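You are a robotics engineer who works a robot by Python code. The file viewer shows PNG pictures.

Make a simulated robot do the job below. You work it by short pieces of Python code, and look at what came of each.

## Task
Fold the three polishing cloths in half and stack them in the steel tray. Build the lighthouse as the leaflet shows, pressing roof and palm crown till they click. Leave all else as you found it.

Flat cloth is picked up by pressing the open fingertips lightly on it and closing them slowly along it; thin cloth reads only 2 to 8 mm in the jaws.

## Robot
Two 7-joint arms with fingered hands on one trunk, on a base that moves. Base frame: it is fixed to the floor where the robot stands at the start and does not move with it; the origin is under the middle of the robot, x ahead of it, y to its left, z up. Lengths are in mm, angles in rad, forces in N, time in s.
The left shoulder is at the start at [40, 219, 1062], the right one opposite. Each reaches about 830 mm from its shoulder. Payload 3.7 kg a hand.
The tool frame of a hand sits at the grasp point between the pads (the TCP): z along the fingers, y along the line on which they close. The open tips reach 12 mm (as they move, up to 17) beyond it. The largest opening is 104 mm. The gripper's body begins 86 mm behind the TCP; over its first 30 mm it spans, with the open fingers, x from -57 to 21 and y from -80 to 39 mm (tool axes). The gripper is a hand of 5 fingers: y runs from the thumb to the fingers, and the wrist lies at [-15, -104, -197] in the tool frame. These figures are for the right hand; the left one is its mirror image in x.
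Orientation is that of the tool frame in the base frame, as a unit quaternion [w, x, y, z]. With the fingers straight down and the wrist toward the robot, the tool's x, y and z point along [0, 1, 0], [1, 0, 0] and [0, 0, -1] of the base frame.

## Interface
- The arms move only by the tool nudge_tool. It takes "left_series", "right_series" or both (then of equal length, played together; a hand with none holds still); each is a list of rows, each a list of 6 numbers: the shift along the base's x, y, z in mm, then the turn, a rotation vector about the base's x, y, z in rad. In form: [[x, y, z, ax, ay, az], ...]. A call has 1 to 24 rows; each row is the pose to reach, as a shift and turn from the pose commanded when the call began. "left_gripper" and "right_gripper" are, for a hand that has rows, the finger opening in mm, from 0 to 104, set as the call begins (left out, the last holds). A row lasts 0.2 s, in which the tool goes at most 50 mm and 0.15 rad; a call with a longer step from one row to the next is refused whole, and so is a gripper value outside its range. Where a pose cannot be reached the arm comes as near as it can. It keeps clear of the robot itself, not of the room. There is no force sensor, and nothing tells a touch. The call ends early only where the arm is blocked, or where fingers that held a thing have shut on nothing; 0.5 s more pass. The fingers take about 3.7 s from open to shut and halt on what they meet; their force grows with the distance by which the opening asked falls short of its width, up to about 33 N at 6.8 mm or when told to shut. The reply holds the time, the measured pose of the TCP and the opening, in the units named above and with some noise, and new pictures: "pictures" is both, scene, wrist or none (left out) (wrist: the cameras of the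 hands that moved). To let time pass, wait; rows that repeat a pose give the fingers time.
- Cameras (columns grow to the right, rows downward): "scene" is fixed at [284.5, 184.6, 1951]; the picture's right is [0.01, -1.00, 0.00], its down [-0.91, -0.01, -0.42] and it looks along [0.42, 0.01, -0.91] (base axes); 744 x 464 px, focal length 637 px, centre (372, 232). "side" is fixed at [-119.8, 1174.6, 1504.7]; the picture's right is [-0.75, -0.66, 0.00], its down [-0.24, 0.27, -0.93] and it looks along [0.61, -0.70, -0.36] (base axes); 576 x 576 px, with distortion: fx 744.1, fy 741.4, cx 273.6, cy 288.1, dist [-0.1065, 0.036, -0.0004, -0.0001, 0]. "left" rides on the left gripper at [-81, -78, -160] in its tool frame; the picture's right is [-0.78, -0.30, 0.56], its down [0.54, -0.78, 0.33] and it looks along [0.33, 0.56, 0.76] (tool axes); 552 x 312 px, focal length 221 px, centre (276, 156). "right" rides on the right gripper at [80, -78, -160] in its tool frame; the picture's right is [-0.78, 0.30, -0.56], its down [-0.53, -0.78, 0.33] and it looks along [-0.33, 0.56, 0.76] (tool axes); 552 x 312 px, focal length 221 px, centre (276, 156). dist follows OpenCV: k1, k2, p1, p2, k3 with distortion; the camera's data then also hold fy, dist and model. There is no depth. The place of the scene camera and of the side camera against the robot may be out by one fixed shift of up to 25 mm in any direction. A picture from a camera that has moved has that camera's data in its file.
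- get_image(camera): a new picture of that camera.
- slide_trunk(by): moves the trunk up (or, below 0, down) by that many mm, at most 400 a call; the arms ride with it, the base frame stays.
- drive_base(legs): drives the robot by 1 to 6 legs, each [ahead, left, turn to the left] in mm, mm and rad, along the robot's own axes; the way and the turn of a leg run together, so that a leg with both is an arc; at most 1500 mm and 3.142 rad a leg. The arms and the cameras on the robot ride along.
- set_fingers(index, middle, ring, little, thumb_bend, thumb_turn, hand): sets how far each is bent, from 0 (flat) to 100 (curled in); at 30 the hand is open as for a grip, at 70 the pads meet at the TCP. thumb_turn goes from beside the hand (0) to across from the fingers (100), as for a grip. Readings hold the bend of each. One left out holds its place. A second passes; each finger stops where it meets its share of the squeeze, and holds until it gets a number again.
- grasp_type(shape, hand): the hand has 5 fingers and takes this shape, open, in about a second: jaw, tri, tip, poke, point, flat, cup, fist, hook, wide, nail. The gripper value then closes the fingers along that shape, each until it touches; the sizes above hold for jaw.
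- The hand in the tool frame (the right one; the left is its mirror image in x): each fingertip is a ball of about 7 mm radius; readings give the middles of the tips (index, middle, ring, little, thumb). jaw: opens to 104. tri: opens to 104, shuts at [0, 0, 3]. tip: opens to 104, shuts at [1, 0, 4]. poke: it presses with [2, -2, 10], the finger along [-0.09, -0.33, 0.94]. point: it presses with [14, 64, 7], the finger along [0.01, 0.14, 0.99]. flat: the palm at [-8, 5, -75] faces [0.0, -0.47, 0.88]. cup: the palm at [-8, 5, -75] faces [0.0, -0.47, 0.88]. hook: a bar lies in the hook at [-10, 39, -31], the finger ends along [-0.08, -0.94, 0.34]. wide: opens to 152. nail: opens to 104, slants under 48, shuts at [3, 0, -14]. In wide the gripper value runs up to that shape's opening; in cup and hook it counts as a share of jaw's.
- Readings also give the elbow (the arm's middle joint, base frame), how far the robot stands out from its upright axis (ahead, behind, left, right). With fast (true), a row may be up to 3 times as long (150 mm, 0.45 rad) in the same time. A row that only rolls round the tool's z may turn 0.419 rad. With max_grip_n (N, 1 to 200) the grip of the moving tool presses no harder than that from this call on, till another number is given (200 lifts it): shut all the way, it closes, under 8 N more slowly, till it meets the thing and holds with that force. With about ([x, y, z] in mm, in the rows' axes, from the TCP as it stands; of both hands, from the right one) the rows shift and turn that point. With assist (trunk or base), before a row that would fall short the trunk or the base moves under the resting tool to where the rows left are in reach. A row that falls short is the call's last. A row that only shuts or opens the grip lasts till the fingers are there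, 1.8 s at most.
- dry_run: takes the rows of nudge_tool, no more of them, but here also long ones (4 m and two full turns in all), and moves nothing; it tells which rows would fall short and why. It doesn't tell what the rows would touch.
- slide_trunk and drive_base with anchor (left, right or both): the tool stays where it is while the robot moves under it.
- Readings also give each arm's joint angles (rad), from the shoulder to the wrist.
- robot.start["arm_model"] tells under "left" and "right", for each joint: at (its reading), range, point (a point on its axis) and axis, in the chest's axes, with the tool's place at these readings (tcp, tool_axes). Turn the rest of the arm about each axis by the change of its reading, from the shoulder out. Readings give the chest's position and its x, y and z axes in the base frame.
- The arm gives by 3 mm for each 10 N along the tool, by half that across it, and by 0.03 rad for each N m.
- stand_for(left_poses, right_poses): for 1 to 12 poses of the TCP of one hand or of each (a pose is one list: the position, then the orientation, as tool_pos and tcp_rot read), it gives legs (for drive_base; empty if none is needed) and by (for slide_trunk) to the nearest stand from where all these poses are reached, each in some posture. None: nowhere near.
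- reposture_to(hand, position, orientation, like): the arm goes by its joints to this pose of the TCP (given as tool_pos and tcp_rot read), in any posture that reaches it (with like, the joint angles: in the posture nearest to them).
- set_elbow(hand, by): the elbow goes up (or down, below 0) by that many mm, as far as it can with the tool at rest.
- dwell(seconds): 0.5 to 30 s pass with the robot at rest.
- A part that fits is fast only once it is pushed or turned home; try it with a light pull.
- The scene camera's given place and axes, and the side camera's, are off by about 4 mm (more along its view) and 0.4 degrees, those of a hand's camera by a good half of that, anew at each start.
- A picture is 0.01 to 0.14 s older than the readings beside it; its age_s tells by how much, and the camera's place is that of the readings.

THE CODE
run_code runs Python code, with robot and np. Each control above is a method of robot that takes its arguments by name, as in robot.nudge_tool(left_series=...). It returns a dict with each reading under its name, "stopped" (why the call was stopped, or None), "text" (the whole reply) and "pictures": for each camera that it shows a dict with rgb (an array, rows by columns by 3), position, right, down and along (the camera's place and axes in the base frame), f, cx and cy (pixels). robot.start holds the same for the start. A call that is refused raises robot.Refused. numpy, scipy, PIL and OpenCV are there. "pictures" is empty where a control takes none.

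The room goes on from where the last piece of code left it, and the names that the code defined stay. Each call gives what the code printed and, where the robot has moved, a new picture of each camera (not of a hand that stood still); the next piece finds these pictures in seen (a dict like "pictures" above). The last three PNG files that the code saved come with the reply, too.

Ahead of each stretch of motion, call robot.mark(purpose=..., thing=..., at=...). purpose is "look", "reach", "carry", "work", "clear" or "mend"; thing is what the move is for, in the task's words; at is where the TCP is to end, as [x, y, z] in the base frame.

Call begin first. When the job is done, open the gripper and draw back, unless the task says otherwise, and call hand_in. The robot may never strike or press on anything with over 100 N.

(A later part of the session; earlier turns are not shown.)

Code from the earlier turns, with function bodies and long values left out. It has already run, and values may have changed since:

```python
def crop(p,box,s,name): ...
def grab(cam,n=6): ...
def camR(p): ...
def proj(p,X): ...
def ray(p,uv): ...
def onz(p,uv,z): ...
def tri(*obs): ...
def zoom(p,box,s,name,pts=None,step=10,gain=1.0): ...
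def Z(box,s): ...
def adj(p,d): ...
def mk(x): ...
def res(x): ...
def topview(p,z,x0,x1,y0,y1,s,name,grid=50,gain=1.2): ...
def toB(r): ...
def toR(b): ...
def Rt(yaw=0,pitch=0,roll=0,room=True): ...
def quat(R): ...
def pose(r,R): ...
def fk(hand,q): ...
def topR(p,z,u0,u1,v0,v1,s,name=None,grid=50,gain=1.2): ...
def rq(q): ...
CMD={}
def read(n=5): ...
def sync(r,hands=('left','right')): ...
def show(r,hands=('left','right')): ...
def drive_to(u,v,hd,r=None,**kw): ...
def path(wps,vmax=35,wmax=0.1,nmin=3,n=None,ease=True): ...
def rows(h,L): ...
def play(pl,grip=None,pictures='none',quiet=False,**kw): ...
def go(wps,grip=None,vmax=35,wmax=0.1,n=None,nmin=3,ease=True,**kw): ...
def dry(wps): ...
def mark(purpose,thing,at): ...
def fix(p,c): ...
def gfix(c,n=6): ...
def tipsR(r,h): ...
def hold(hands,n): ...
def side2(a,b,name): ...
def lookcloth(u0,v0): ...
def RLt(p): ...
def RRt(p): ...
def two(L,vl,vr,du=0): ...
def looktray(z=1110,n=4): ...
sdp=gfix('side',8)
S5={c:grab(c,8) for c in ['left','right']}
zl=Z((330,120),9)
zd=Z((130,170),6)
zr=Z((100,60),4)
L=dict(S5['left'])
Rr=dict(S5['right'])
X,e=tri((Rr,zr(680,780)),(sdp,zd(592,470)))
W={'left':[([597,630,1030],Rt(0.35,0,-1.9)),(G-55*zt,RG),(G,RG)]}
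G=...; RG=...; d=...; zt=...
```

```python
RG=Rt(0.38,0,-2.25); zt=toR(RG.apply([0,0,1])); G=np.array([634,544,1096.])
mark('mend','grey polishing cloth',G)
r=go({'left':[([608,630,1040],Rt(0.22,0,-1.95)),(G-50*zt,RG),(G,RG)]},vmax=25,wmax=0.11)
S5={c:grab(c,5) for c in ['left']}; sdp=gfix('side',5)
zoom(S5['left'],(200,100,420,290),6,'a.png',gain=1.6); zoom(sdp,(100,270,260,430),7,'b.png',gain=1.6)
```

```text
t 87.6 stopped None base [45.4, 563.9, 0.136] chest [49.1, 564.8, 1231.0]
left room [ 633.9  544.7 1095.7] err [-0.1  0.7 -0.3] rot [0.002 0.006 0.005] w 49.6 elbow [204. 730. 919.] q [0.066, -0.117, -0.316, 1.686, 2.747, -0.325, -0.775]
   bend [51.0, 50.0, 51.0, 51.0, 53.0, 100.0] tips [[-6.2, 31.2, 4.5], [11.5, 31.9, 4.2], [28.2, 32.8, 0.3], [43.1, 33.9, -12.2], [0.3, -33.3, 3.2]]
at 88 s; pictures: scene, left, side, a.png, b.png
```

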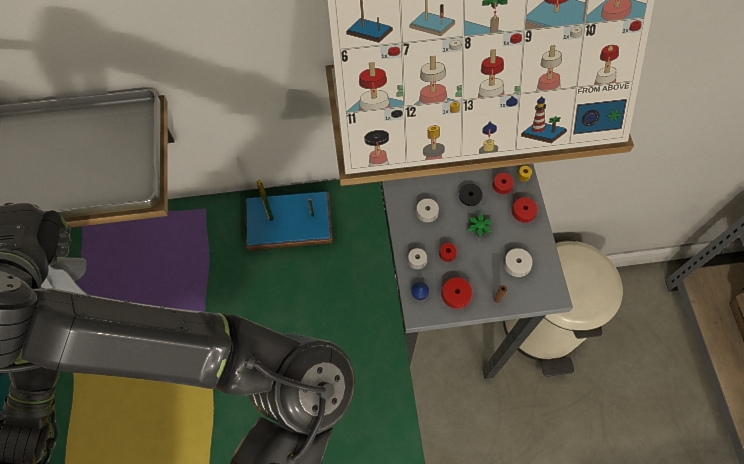

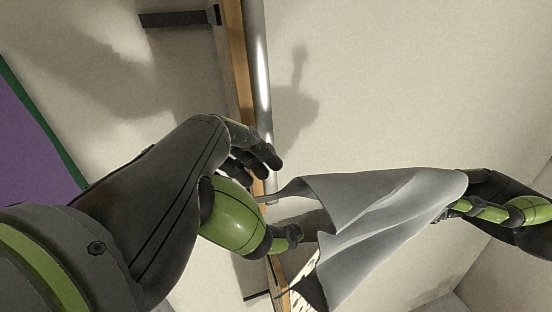

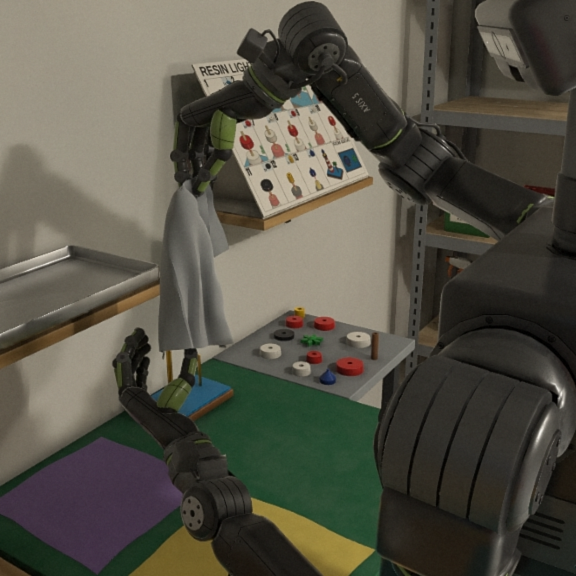

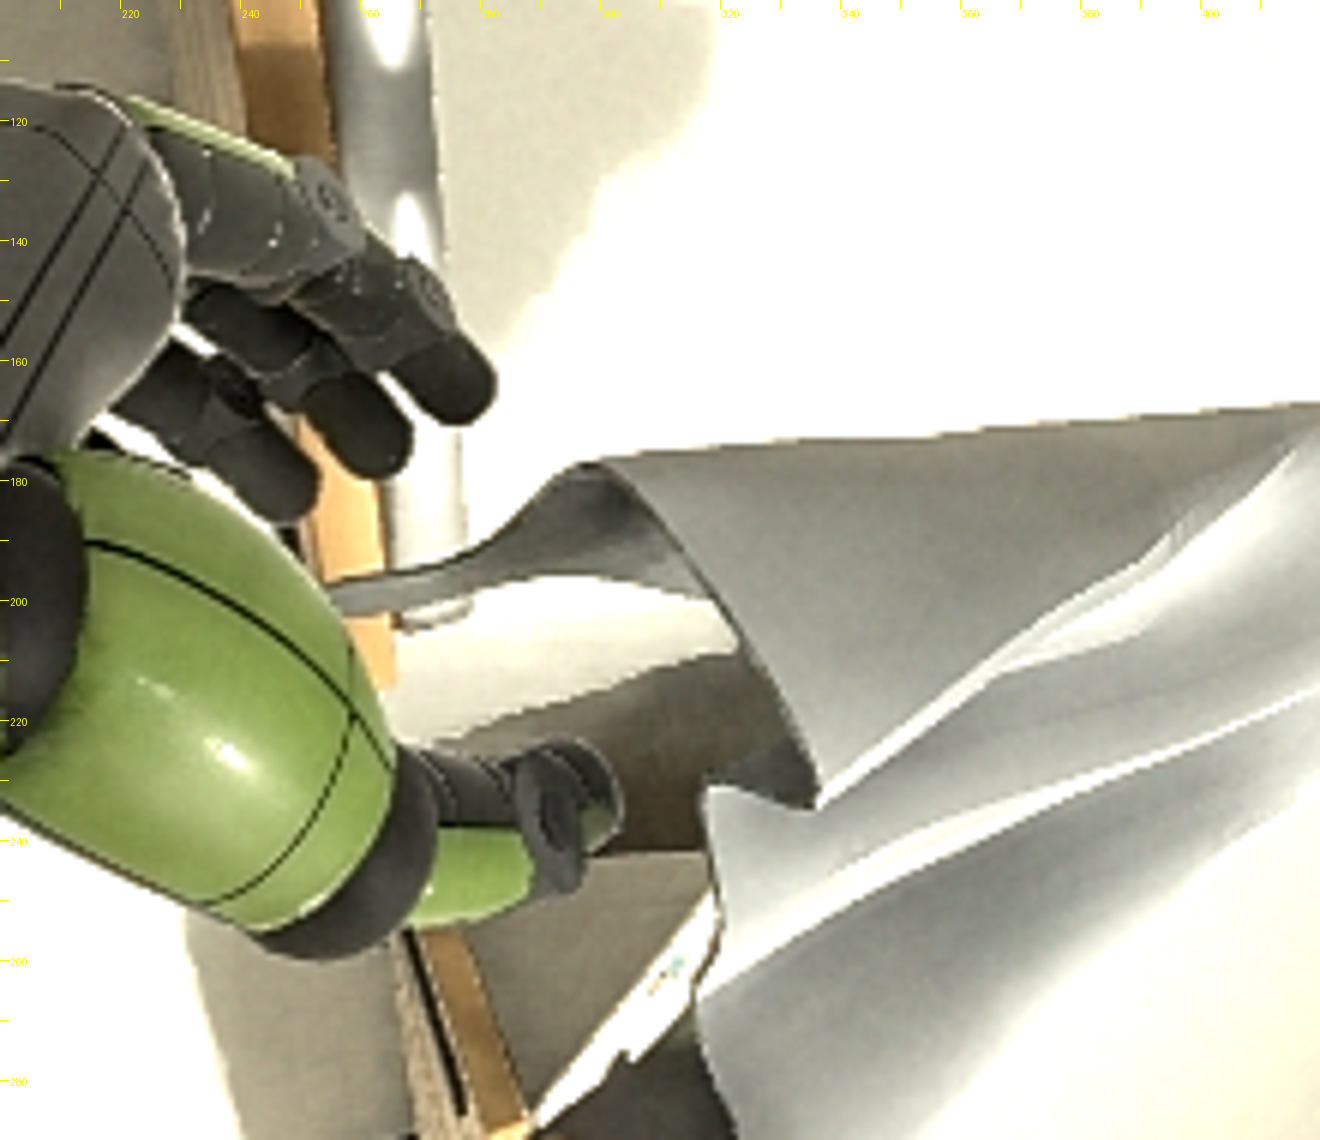

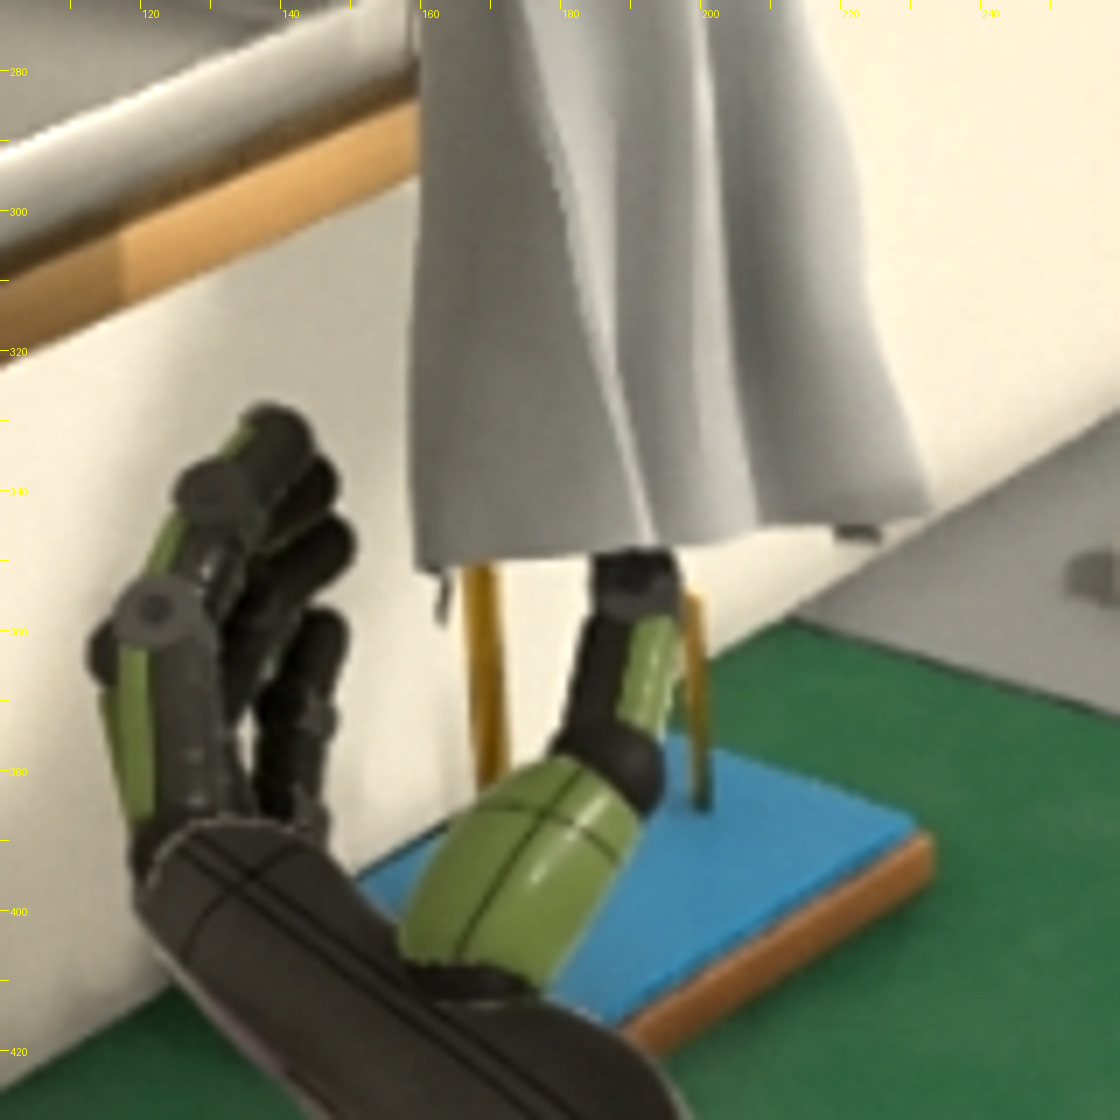

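```python
def curve3d(p1,c1,p2,c2):
    c2=np.array(c2,float); t=np.linspace(0,len(c2)-1,200); d2=np.stack([np.interp(t,np.arange(len(c2)),c2[:,i]) for i in (0,1)],1); out=[]
    for q in c1:
        best=min((tri((p1,q),(p2,w)) for w in d2),key=lambda x:x[1][0]) if False else None
        o,d=ray(p1,q); es=[]
        for w in d2:
            o2,e2=ray(p2,w); n=np.cross(d,e2); es.append(abs((o2-o)@n)/np.linalg.norm(n))
        i=int(np.argmin(es)); out.append((tri((p1,q),(p2,d2[i]))[0],round(es[i],1)))
    return out
def totool(r,h,X): return rq(r[h+'_tcp_rot']).inv().apply(np.array(X)-np.array(r[h+'_tool_pos']))
L1=dict(L); L1['position']=L['position']-toB([3.5,0,0]); L2=S5['left']; z2=Z((200,100),6)
print('corner',totool(r,'left',toB([639.5,536,1066])).round(0))
for nm,c1,c2 in [('bottom',[zl(260,493),zl(340,500),zl(380,485),zl(415,470)],[z2(*q) for q in [(250,585),(330,580),(430,568),(490,540),(550,480),(590,462),(630,480),(700,570)]]),
                 ('side',[zl(250,462),zl(310,410),zl(380,325),zl(460,245),zl(590,170)],[z2(*q) for q in [(250,615),(330,612),(430,603),(500,582),(560,573),(640,585),(715,600),(800,610)]])]:
    for X,e in curve3d(L1,c1,L2,c2): print(nm,totool(r,'left',X).round(0),e)
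```

```text
corner [ 30.   2. -11.]
bottom [  3.  -3. -21.] 0.0
bottom [-14.  -9. -25.] 0.0
bottom [-28.  -9. -31.] 0.0
bottom [-33. -10. -30.] 0.1
side [16.  2. -8.] 0.1
side [13.  3.  4.] 0.0
side [ 9.  9. 22.] 0.0
side [ 5. 12. 41.] 0.2
side [-1. 12. 67.] 0.2
at 88 s; pictures: none, as the robot has not moved
```

```python
G2=G+toR(RG.apply([-10,-3,-1]))
mark('mend','grey polishing cloth',G2)
pl=path({'left':[(G2,RG)]},n=3); pl['left']+= [pl['left'][-1]]*6
r=play(pl,grip=0,max_grip_n=20)
S5={c:grab(c,5) for c in ['left']}; sdp=gfix('side',5)
zoom(S5['left'],(200,100,420,290),6,'a.png',gain=1.6); zoom(sdp,(100,270,260,430),7,'b.png',gain=1.6)
```

```text
t 90.0 stopped None base [45.4, 563.9, 0.136] chest [49.0, 564.8, 1230.7]
left room [ 628.6  549.7 1102.6] err [-0.   0.2 -0.6] rot [0.003 0.003 0.003] w 0.0 elbow [203. 739. 917.] q [0.061, -0.082, -0.337, 1.731, 2.813, -0.29, -0.817]
   bend [69.0, 71.0, 72.0, 72.0, 70.0, 100.0] tips [[-7.3, 2.9, 4.0], [12.5, 1.8, 4.8], [27.7, 0.0, 0.0], [42.7, 1.9, -13.4], [-0.3, -8.0, 4.2]]
at 91 s; pictures: scene, left, side, a.png, b.png
```

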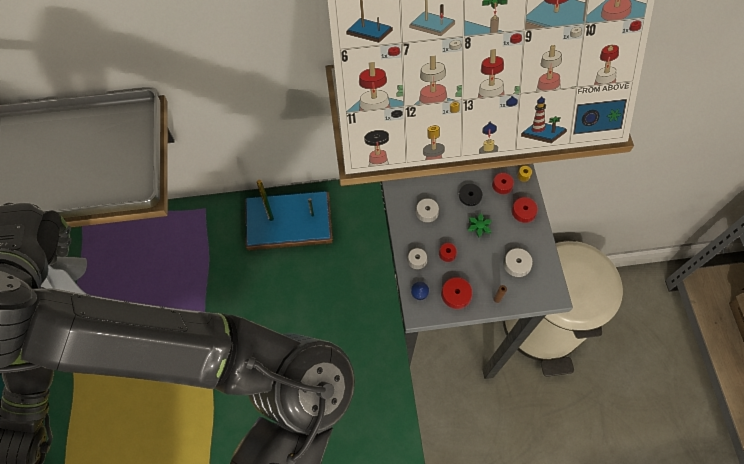

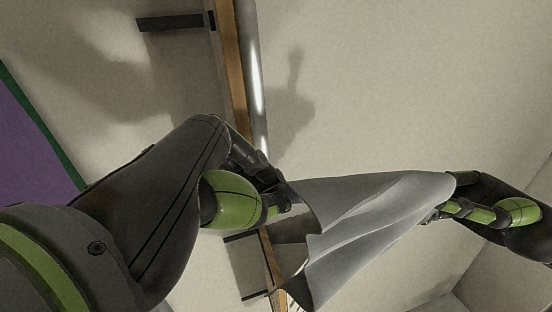

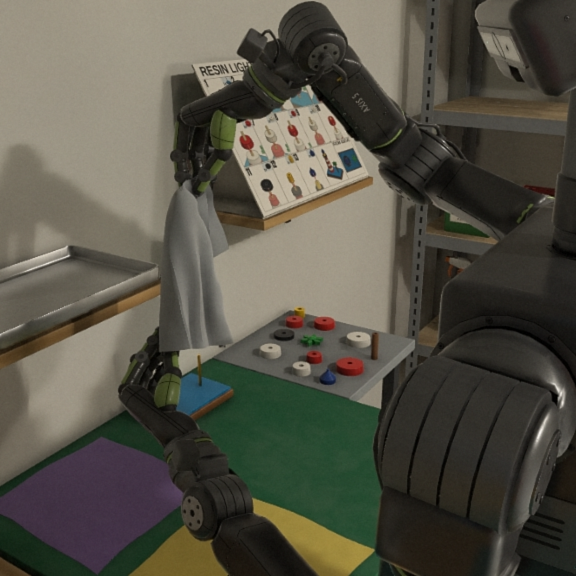

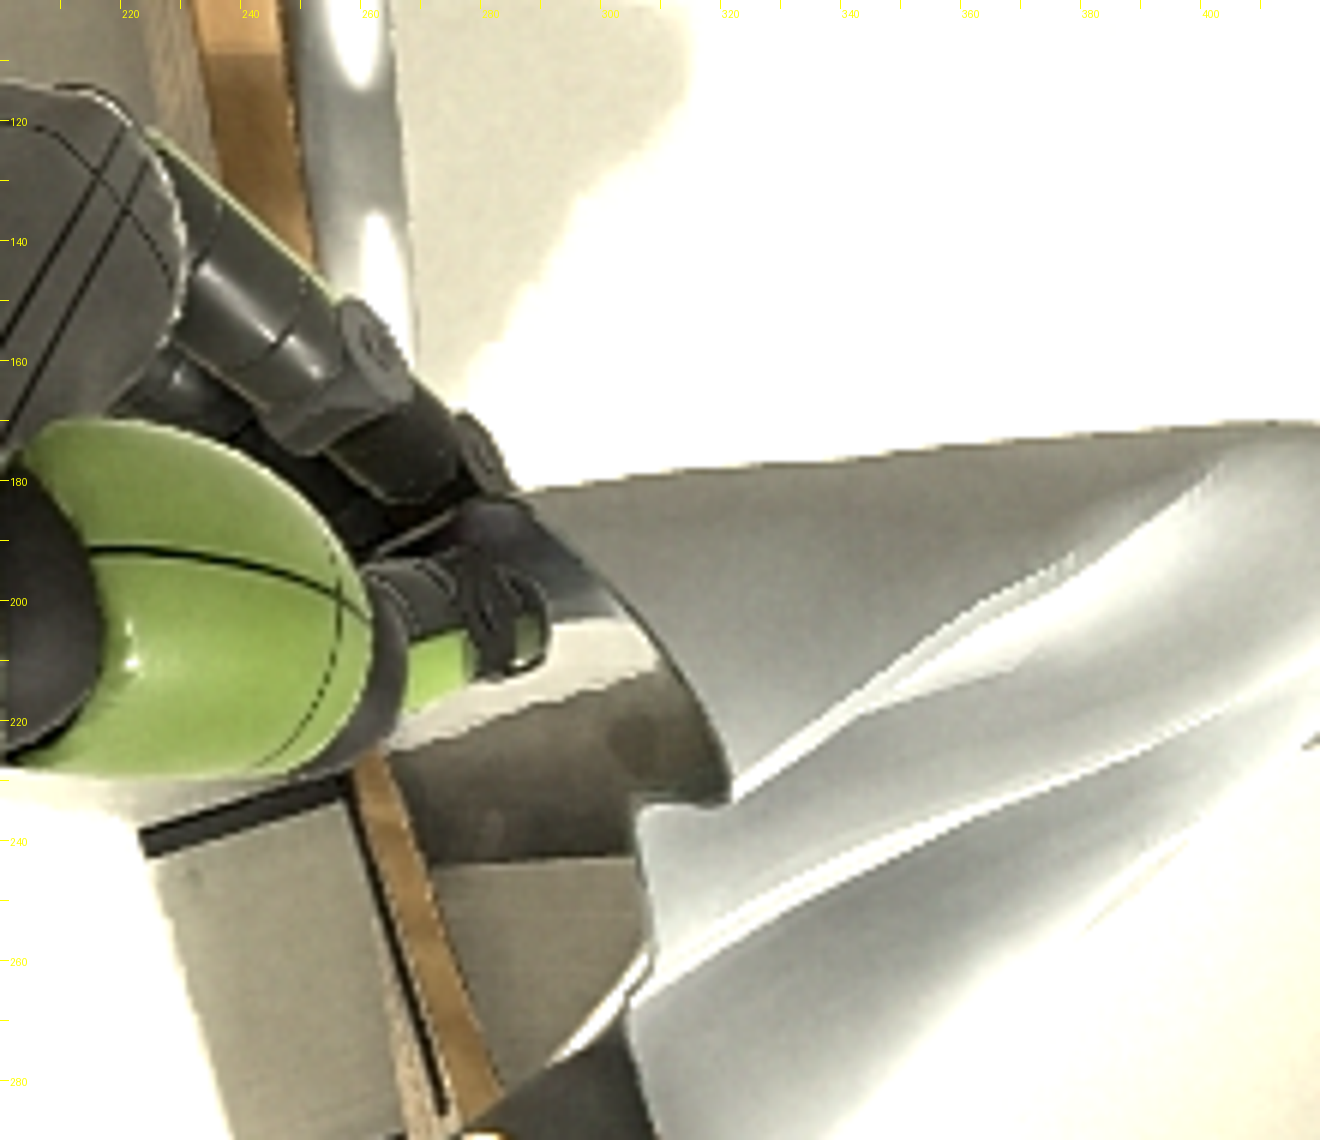

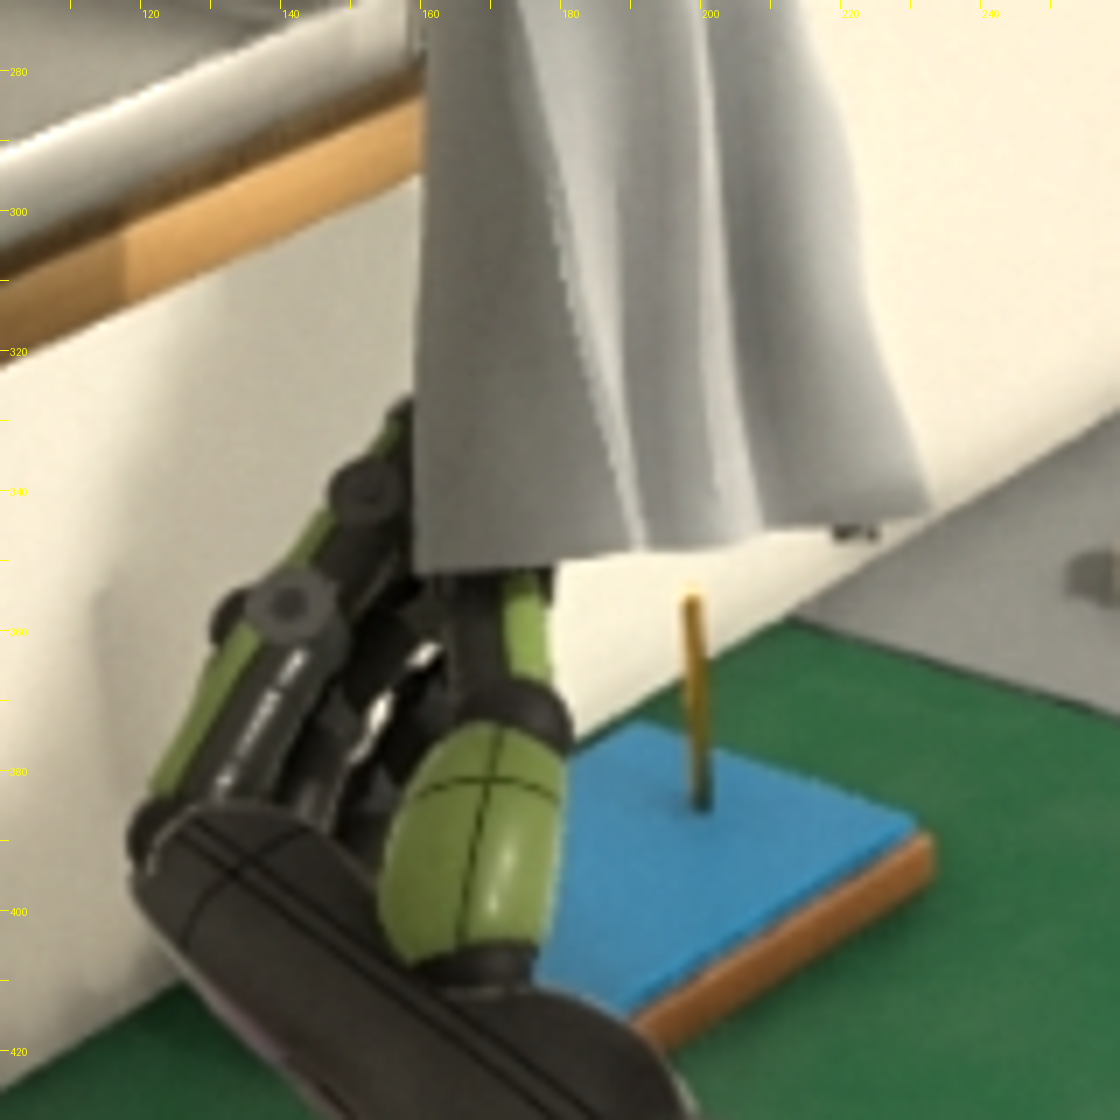

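```python
mark('mend','grey polishing cloth',[620,600,1300])
W={'left':[([625,600,1165],Rt(0.2,0.05,-1.55)),([620,612,1255],Rt(0,0.1,-0.85)),([620,600,1300],Rt(-0.1,0.15,-0.4))],
   'right':[([615,455,1255],Rt(0.1,0.12,0.35)),([612,445,1215],Rt(0.08,0.1,0.55)),([610,445,1190],Rt(0.05,0.1,0.7))]}
d=dry(W)
if 'every row' in d['text']:
    r=go(W,vmax=30,wmax=0.12)
```

```text
left hand would fall short: row 2, 3 (row 2: joint 3, 5 at its end (1 is at the shoulder); short by 37.0 mm and 0.297 rad; another posture of the arm reaches the last pose; with assist the robot looks for a place from which the rows are in reach)
left fingertips at the last pose, as now bent (base frame): [[537.0, 674.0, 1298.0], [533.0, 689.0, 1291.0], [530.0, 705.0, 1289.0], [528.0, 723.0, 1295.0], [526.0, 678.0, 1295.0]]
right fingertips at the last pose, as now bent (base frame): [[551.0, 534.0, 1191.0], [553.0, 521.0, 1181.0], [549.0, 504.0, 1172.0], [554.0, 485.0, 1172.0], [538.0, 526.0, 1190.0]]
at 91 s; pictures: scene, side
```

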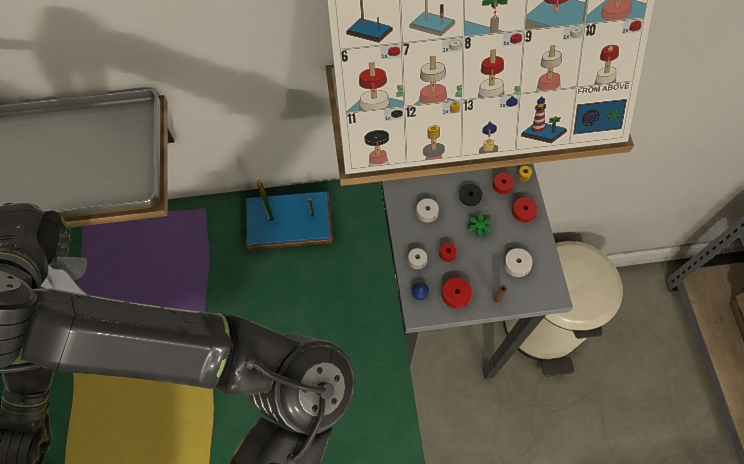

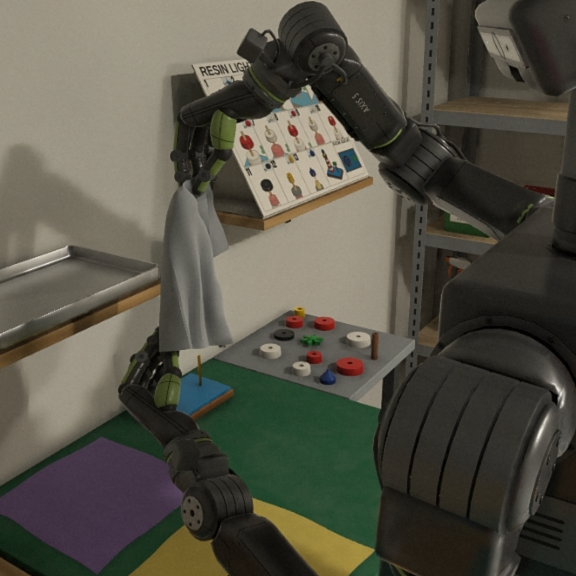

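```python
def drypl(pl):
    d=robot.dry_run(**{h+'_series':rows(h,pl[h]) for h in pl}); print(d['text'].split('\n')[0][:300]); return 'every row is in reach' in d['text']
W={'left':[([628,585,1110],Rt(0.08,0,-2.05)),([625,610,1160],Rt(-0.12,0.0,-1.5)),([620,612,1255],Rt(-0.12,0.1,-0.85)),([620,600,1300],Rt(-0.1,0.15,-0.4))],
   'right':[([617,485,1275],Rt(0.11,0.14,0.25)),([615,462,1250],Rt(0.1,0.12,0.35)),([612,445,1215],Rt(0.08,0.1,0.55)),([610,445,1190],Rt(0.05,0.1,0.7))]}
pl=path(W,vmax=30,wmax=0.115); print(len(pl['left']))
if len(pl['left'])<=24 and drypl(pl):
    r=play(pl)
```

```text
24
every row is in reach
t 96.2 stopped None base [45.4, 563.9, 0.136] chest [49.3, 565.1, 1231.2]
left room [ 619.6  600.6 1299.5] err [-0.4  0.6 -0.5] rot [-0.    -0.001 -0.   ] w 0.0 elbow [ 345.  949. 1425.] q [2.412, 0.651, -1.876, 1.819, 1.677, -0.965, 1.328]
   bend [67.0, 71.0, 72.0, 72.0, 70.0, 100.0] tips [[-6.1, 4.8, 5.3], [12.4, 0.6, 3.8], [27.7, 0.0, 0.0], [42.1, 1.1, -13.6], [-1.0, -4.9, 3.8]]
right room [ 608.9  446.1 1189.3] err [-1.1  1.1 -0.7] rot [ 0.001 -0.001  0.001] w 1.5 elbow [ 365.  100. 1159.] q [1.155, 0.871, -0.707, 2.1, -1.936, 1.262, -1.854]
   bend [66.0, 67.0, 71.0, 71.0, 70.0, 100.0] tips [[6.2, 10.5, 5.0], [-10.5, 10.2, 3.7], [-27.8, 2.7, 0.0], [-43.7, 5.1, -12.2], [1.4, -3.6, 1.4]]
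at 96 s; pictures: scene, right, left, side
```

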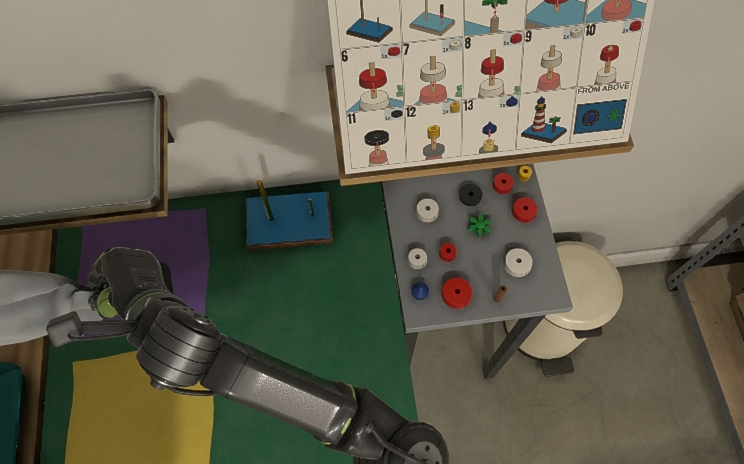

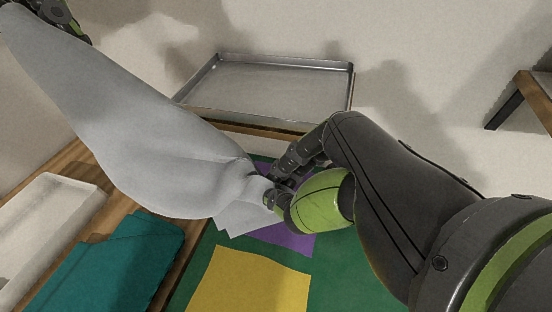

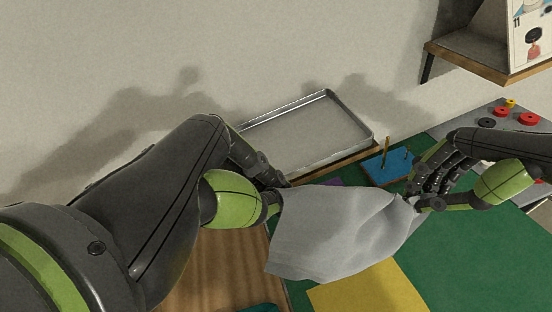

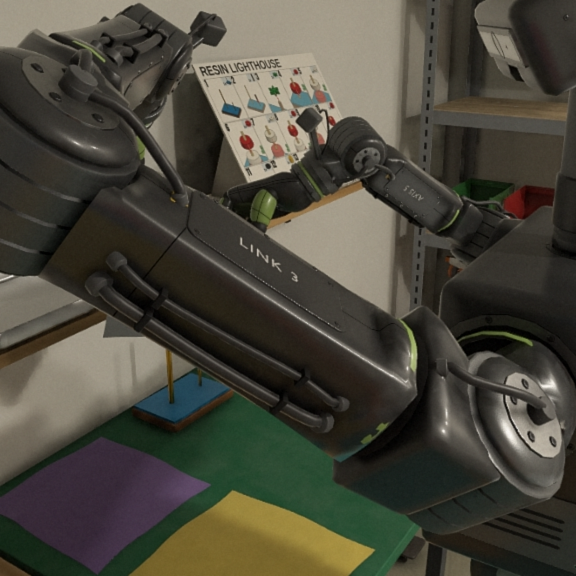

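```python
mark('mend','grey polishing cloth',[600,440,1050])
pl=path({'right':[([610,443,1188],Rt(0.05,0.1,0.72)),([605,425,1140],Rt(0.03,0.05,1.05)),([600,440,1050],Rt(0,0,1.45))]},vmax=25,wmax=0.1)
pl['right']=[CMD['right']]*2+pl['right']
if drypl(pl): r=play(pl,grip=50)
S5={c:grab(c,6) for c in ['left','right']}
zoom(S5['right'],(0,0,380,312),3.6,'a.png',gain=1.5); zoom(S5['left'],(200,120,460,312),5,'b.png',gain=1.5)
```

```text
every row is in reach
t 100.7 stopped None base [45.4, 563.9, 0.136] chest [48.7, 564.9, 1231.2]
right room [ 599.   440.3 1050.3] err [-1.   0.3  0.3] rot [ 0.002 -0.    -0.004] w 50.2 elbow [ 236.  104. 1026.] q [0.26, 0.841, -0.435, 1.925, -1.285, 0.442, -2.606]
   bend [51.0, 51.0, 51.0, 51.0, 51.0, 100.0] tips [[5.4, 31.9, 3.4], [-11.3, 32.2, 4.6], [-27.9, 32.6, -0.4], [-42.9, 34.3, -11.8], [0.8, -34.4, 2.6]]
at 106 s; pictures: scene, right, side, a.png, b.png
```

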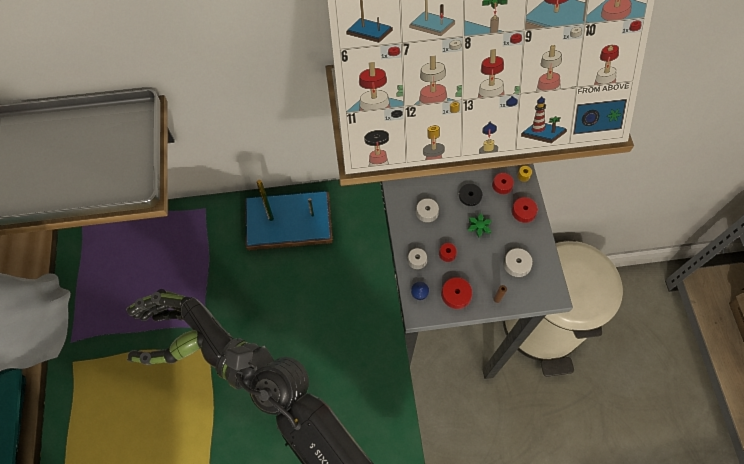

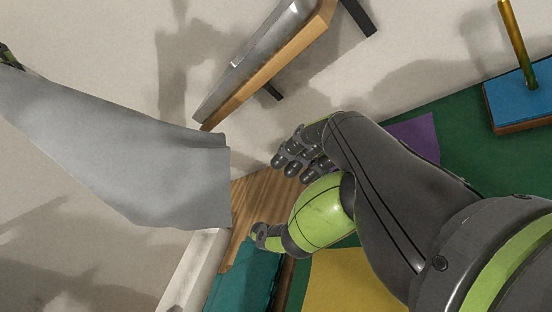

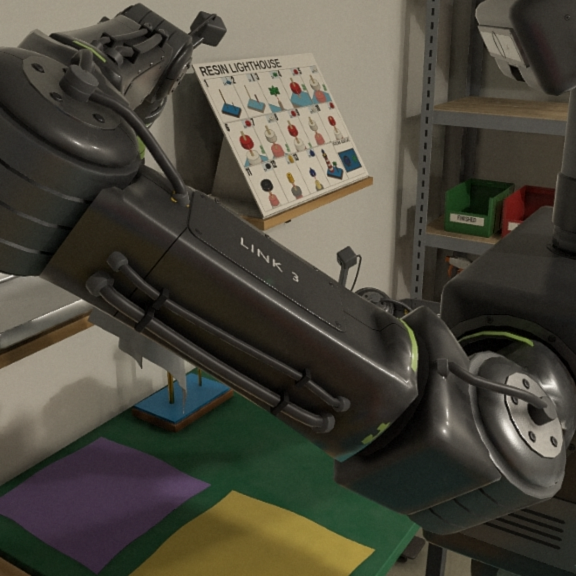

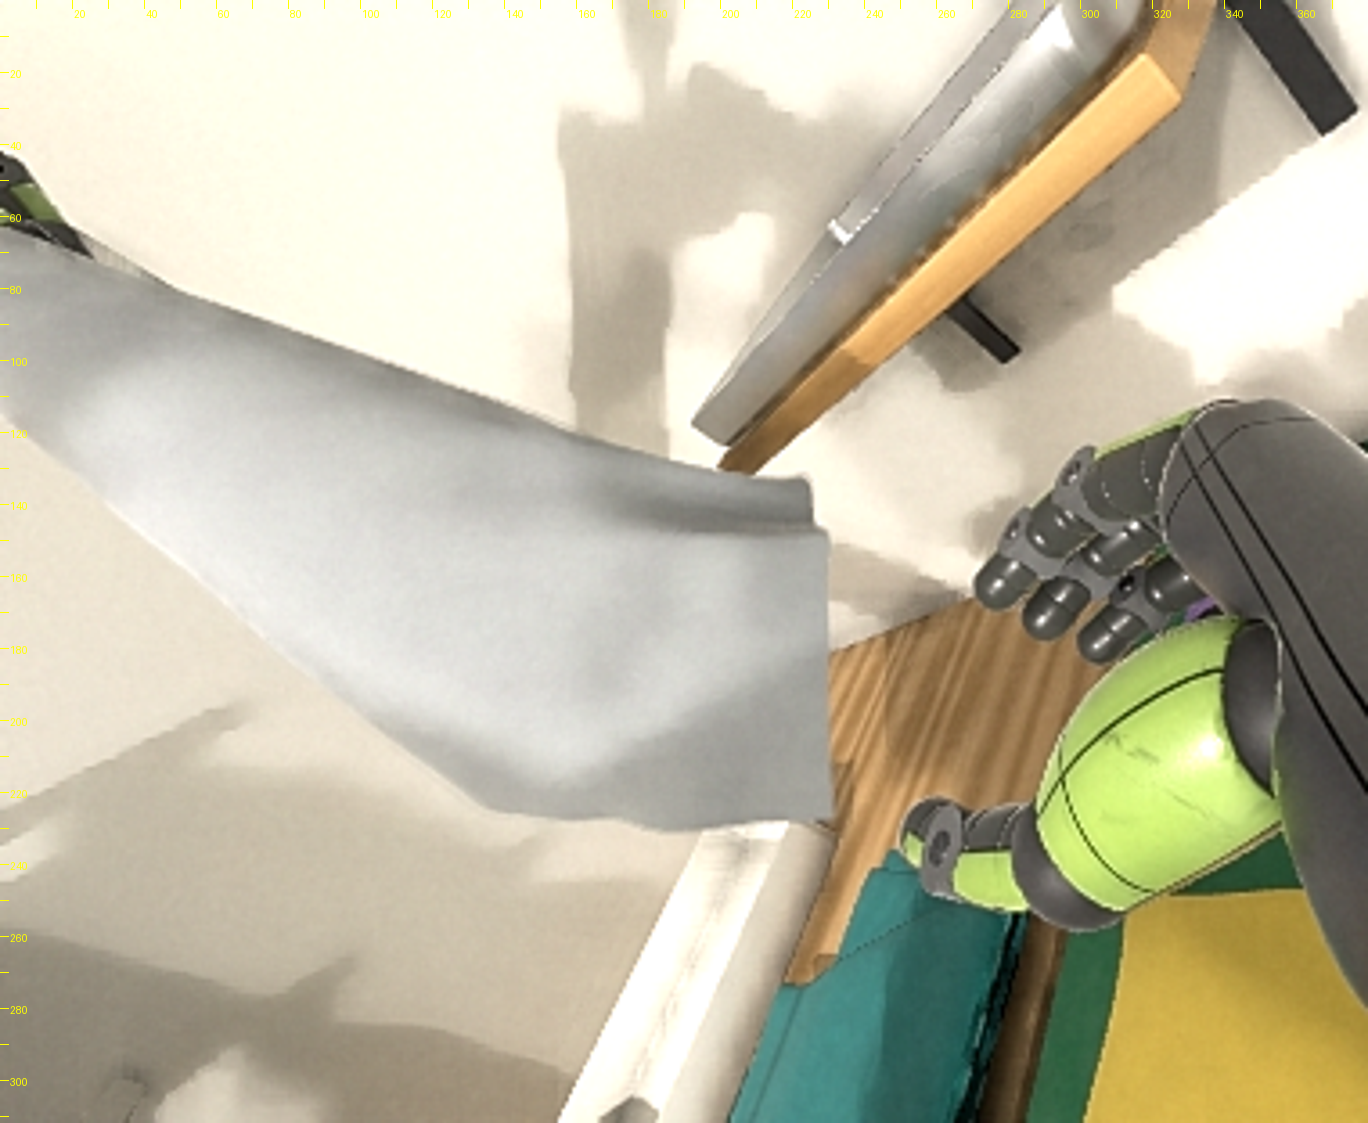

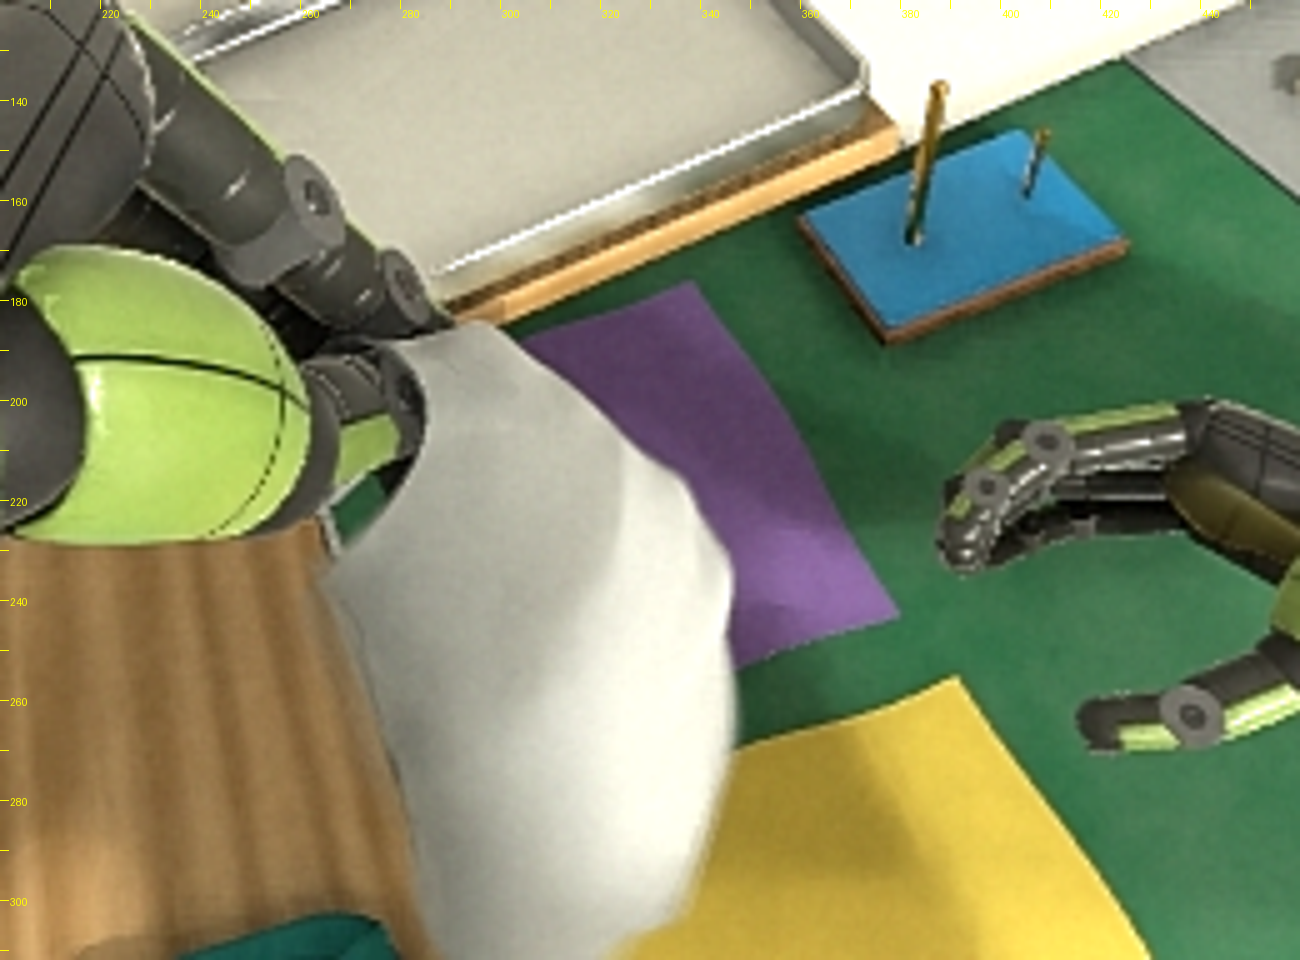

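```python
sdp=gfix('side',8); zoom(sdp,(70,270,230,420),8,'a.png',gain=1.6)
scp=gfix('scene',6); zoom(scp,(0,250,130,390),7,'b.png',gain=1.3)
Rr=dict(S5['right']); Rr['position']=Rr['position']+toB([-6,0,0]); zr=Z((0,0),3.6)
X,e=tri((Rr,zr(833,818)),(sdp,(183,393))); print(toR(X),e)
```

```text
[ 590.19   550.142 1029.7  ] [10.8, 10.8]
at 106 s; pictures: a.png, b.png
```

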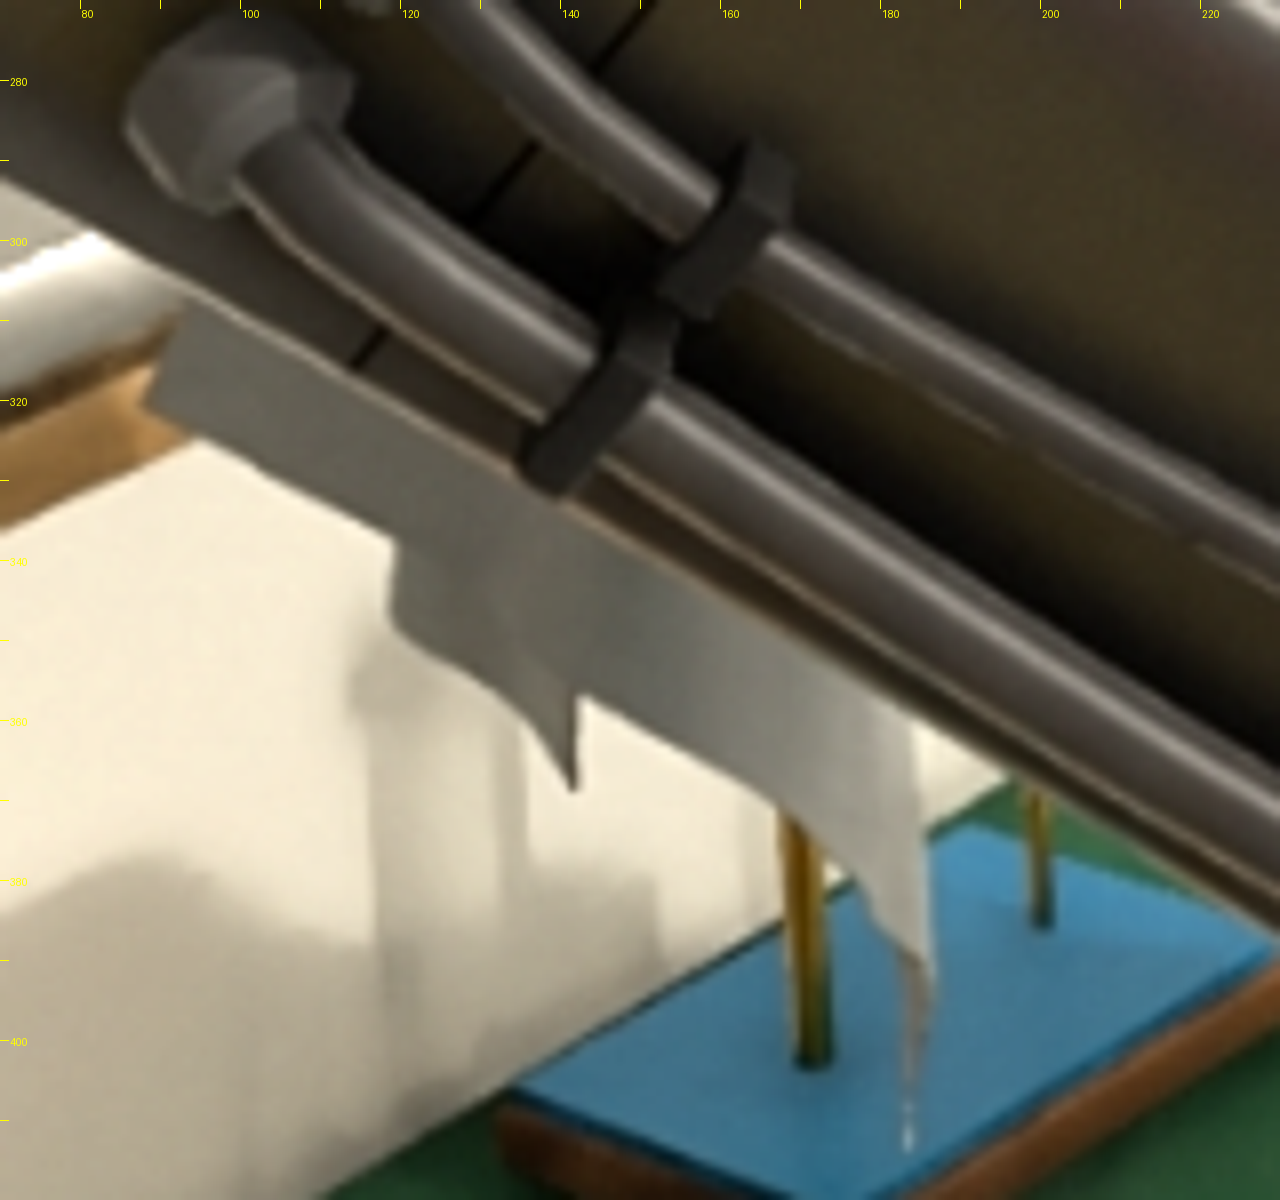

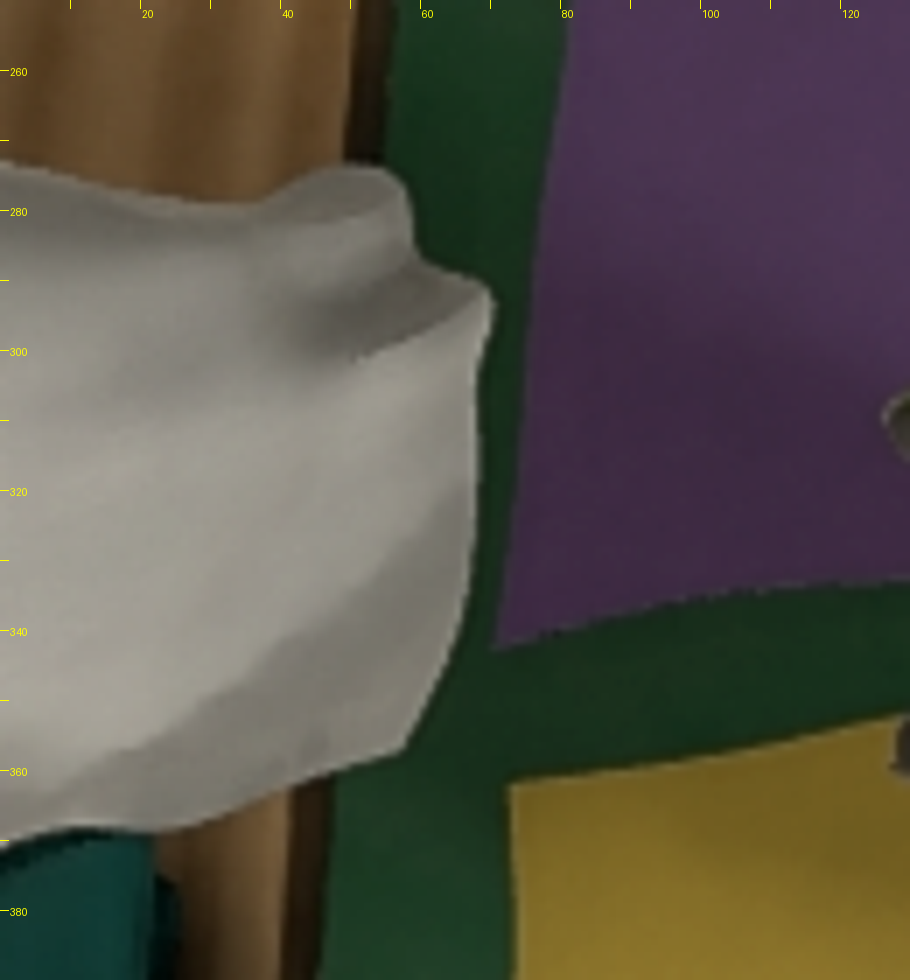

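```python
zd=Z((70,270),8); zs=Z((0,250),7)
X,e=tri((Rr,zr(833,818)),(sdp,zd(908,1150)),(scp,zs(405,748))); print('low',toR(X),e,np.linalg.norm(toR(X)-[623,600,1296]))
Pn=np.array([623,600,1296.])
for nm,q in [('A',zd(143,402)),('B',zd(575,792)),('Bk',zd(390,620))]:
    o,d=ray(sdp,q); o=toR(o); d=toR(d); print(nm)
    for v in range(540,740,20):
        X=o+d*(v-o[1])/d[1]; print('  ',X.round(0),round(np.linalg.norm(X-Pn)),proj(Rr,toB(X)).round(0),proj(S5['left'],toB(X-[3.5,0,0])).round(0))
```

```text
low [ 586.918  565.842 1015.9  ] [1.9, 1.3, 1.5] 284.4726743475329
A
   [ 774.  540. 1092.] 261 [249.  91.] [308. 174.]
   [ 751.  560. 1104.] 234 [230. 101.] [302. 184.]
   [ 728.  580. 1117.] 209 [211. 110.] [295. 194.]
   [ 705.  600. 1129.] 186 [191. 121.] [288. 206.]
   [ 682.  620. 1142.] 166 [171. 131.] [280. 219.]
   [ 659.  640. 1154.] 151 [151. 141.] [270. 235.]
   [ 636.  660. 1167.] 143 [130. 152.] [259. 253.]
   [ 613.  680. 1180.] 142 [109. 163.] [245. 275.]
   [ 590.  700. 1192.] 148 [ 87. 175.] [229. 301.]
   [ 568.  720. 1205.] 161 [ 65. 186.] [210. 333.]
B
   [ 678.  540. 1044.] 265 [250. 156.] [331. 226.]
   [ 658.  560. 1058.] 244 [229. 165.] [326. 237.]
   [ 638.  580. 1072.] 226 [208. 174.] [320. 250.]
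   [ 618.  600. 1086.] 210 [187. 184.] [313. 264.]
   [ 598.  620. 1100.] 199 [165. 194.] [304. 281.]
   [ 579.  640. 1114.] 192 [143. 203.] [295. 300.]
   [ 559.  660. 1128.] 190 [121. 213.] [284. 323.]
   [ 539.  680. 1142.] 193 [ 98. 224.] [271. 350.]
   [ 519.  700. 1156.] 201 [ 74. 234.] [255. 383.]
   [ 499.  720. 1170.] 214 [ 50. 245.] [235. 424.]
Bk
   [ 718.  540. 1065.] 257 [249. 127.] [321. 203.]
   [ 697.  560. 1078.] 233 [229. 136.] [315. 213.]
   [ 676.  580. 1092.] 212 [209. 146.] [309. 225.]
   [ 655.  600. 1105.] 194 [188. 156.] [302. 239.]
   [ 633.  620. 1118.] 179 [167. 166.] [294. 254.]
   [ 612.  640. 1132.] 169 [146. 176.] [284. 272.]
   [ 591.  660. 1145.] 165 [124. 186.] [273. 292.]
   [ 570.  680. 1159.] 168 [102. 197.] [260. 317.]
   [ 549.  700. 1172.] 176 [ 79. 208.] [243. 347.]
   [ 528.  720. 1185.] 189 [ 56. 219.] [224. 384.]
at 106 s; pictures: none, as the robot has not moved
```

```python
mark('mend','grey polishing cloth',[620,600,1300])
r=robot.set_elbow(hand='left',by=-260); show(r)
sdp=gfix('side',8); zoom(sdp,(20,130,260,430),4.2,'a.png',gain=1.6)
```

```text
t 108.7 stopped None base [45.4, 563.9, 0.136] chest [49.5, 564.5, 1231.7]
left room [ 619.8  600.3 1299.7] err [-0.2  0.3 -0.3] rot [-0.001 -0.005 -0.001] w 0.0 elbow [ 474.  835. 1201.] q [1.412, 0.227, -0.459, 1.822, 0.852, -1.988, 1.018]
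   bend [67.0, 71.0, 72.0, 72.0, 70.0, 100.0] tips [[-6.1, 4.8, 5.3], [12.4, 0.6, 3.8], [27.7, 0.0, 0.0], [42.1, 1.1, -13.6], [-1.0, -4.9, 3.8]]
right room [ 598.9  439.9 1050.1] err [-1.1 -0.1  0.1] rot [ 0.002 -0.    -0.004] w 50.2 elbow [ 236.  104. 1026.] q [0.258, 0.841, -0.433, 1.927, -1.285, 0.442, -2.608]
   bend [51.0, 51.0, 51.0, 51.0, 51.0, 100.0] tips [[5.4, 31.9, 3.4], [-11.3, 32.2, 4.6], [-27.9, 32.6, -0.4], [-42.9, 34.3, -11.8], [0.8, -34.4, 2.6]]
at 110 s; pictures: scene, side, a.png
```

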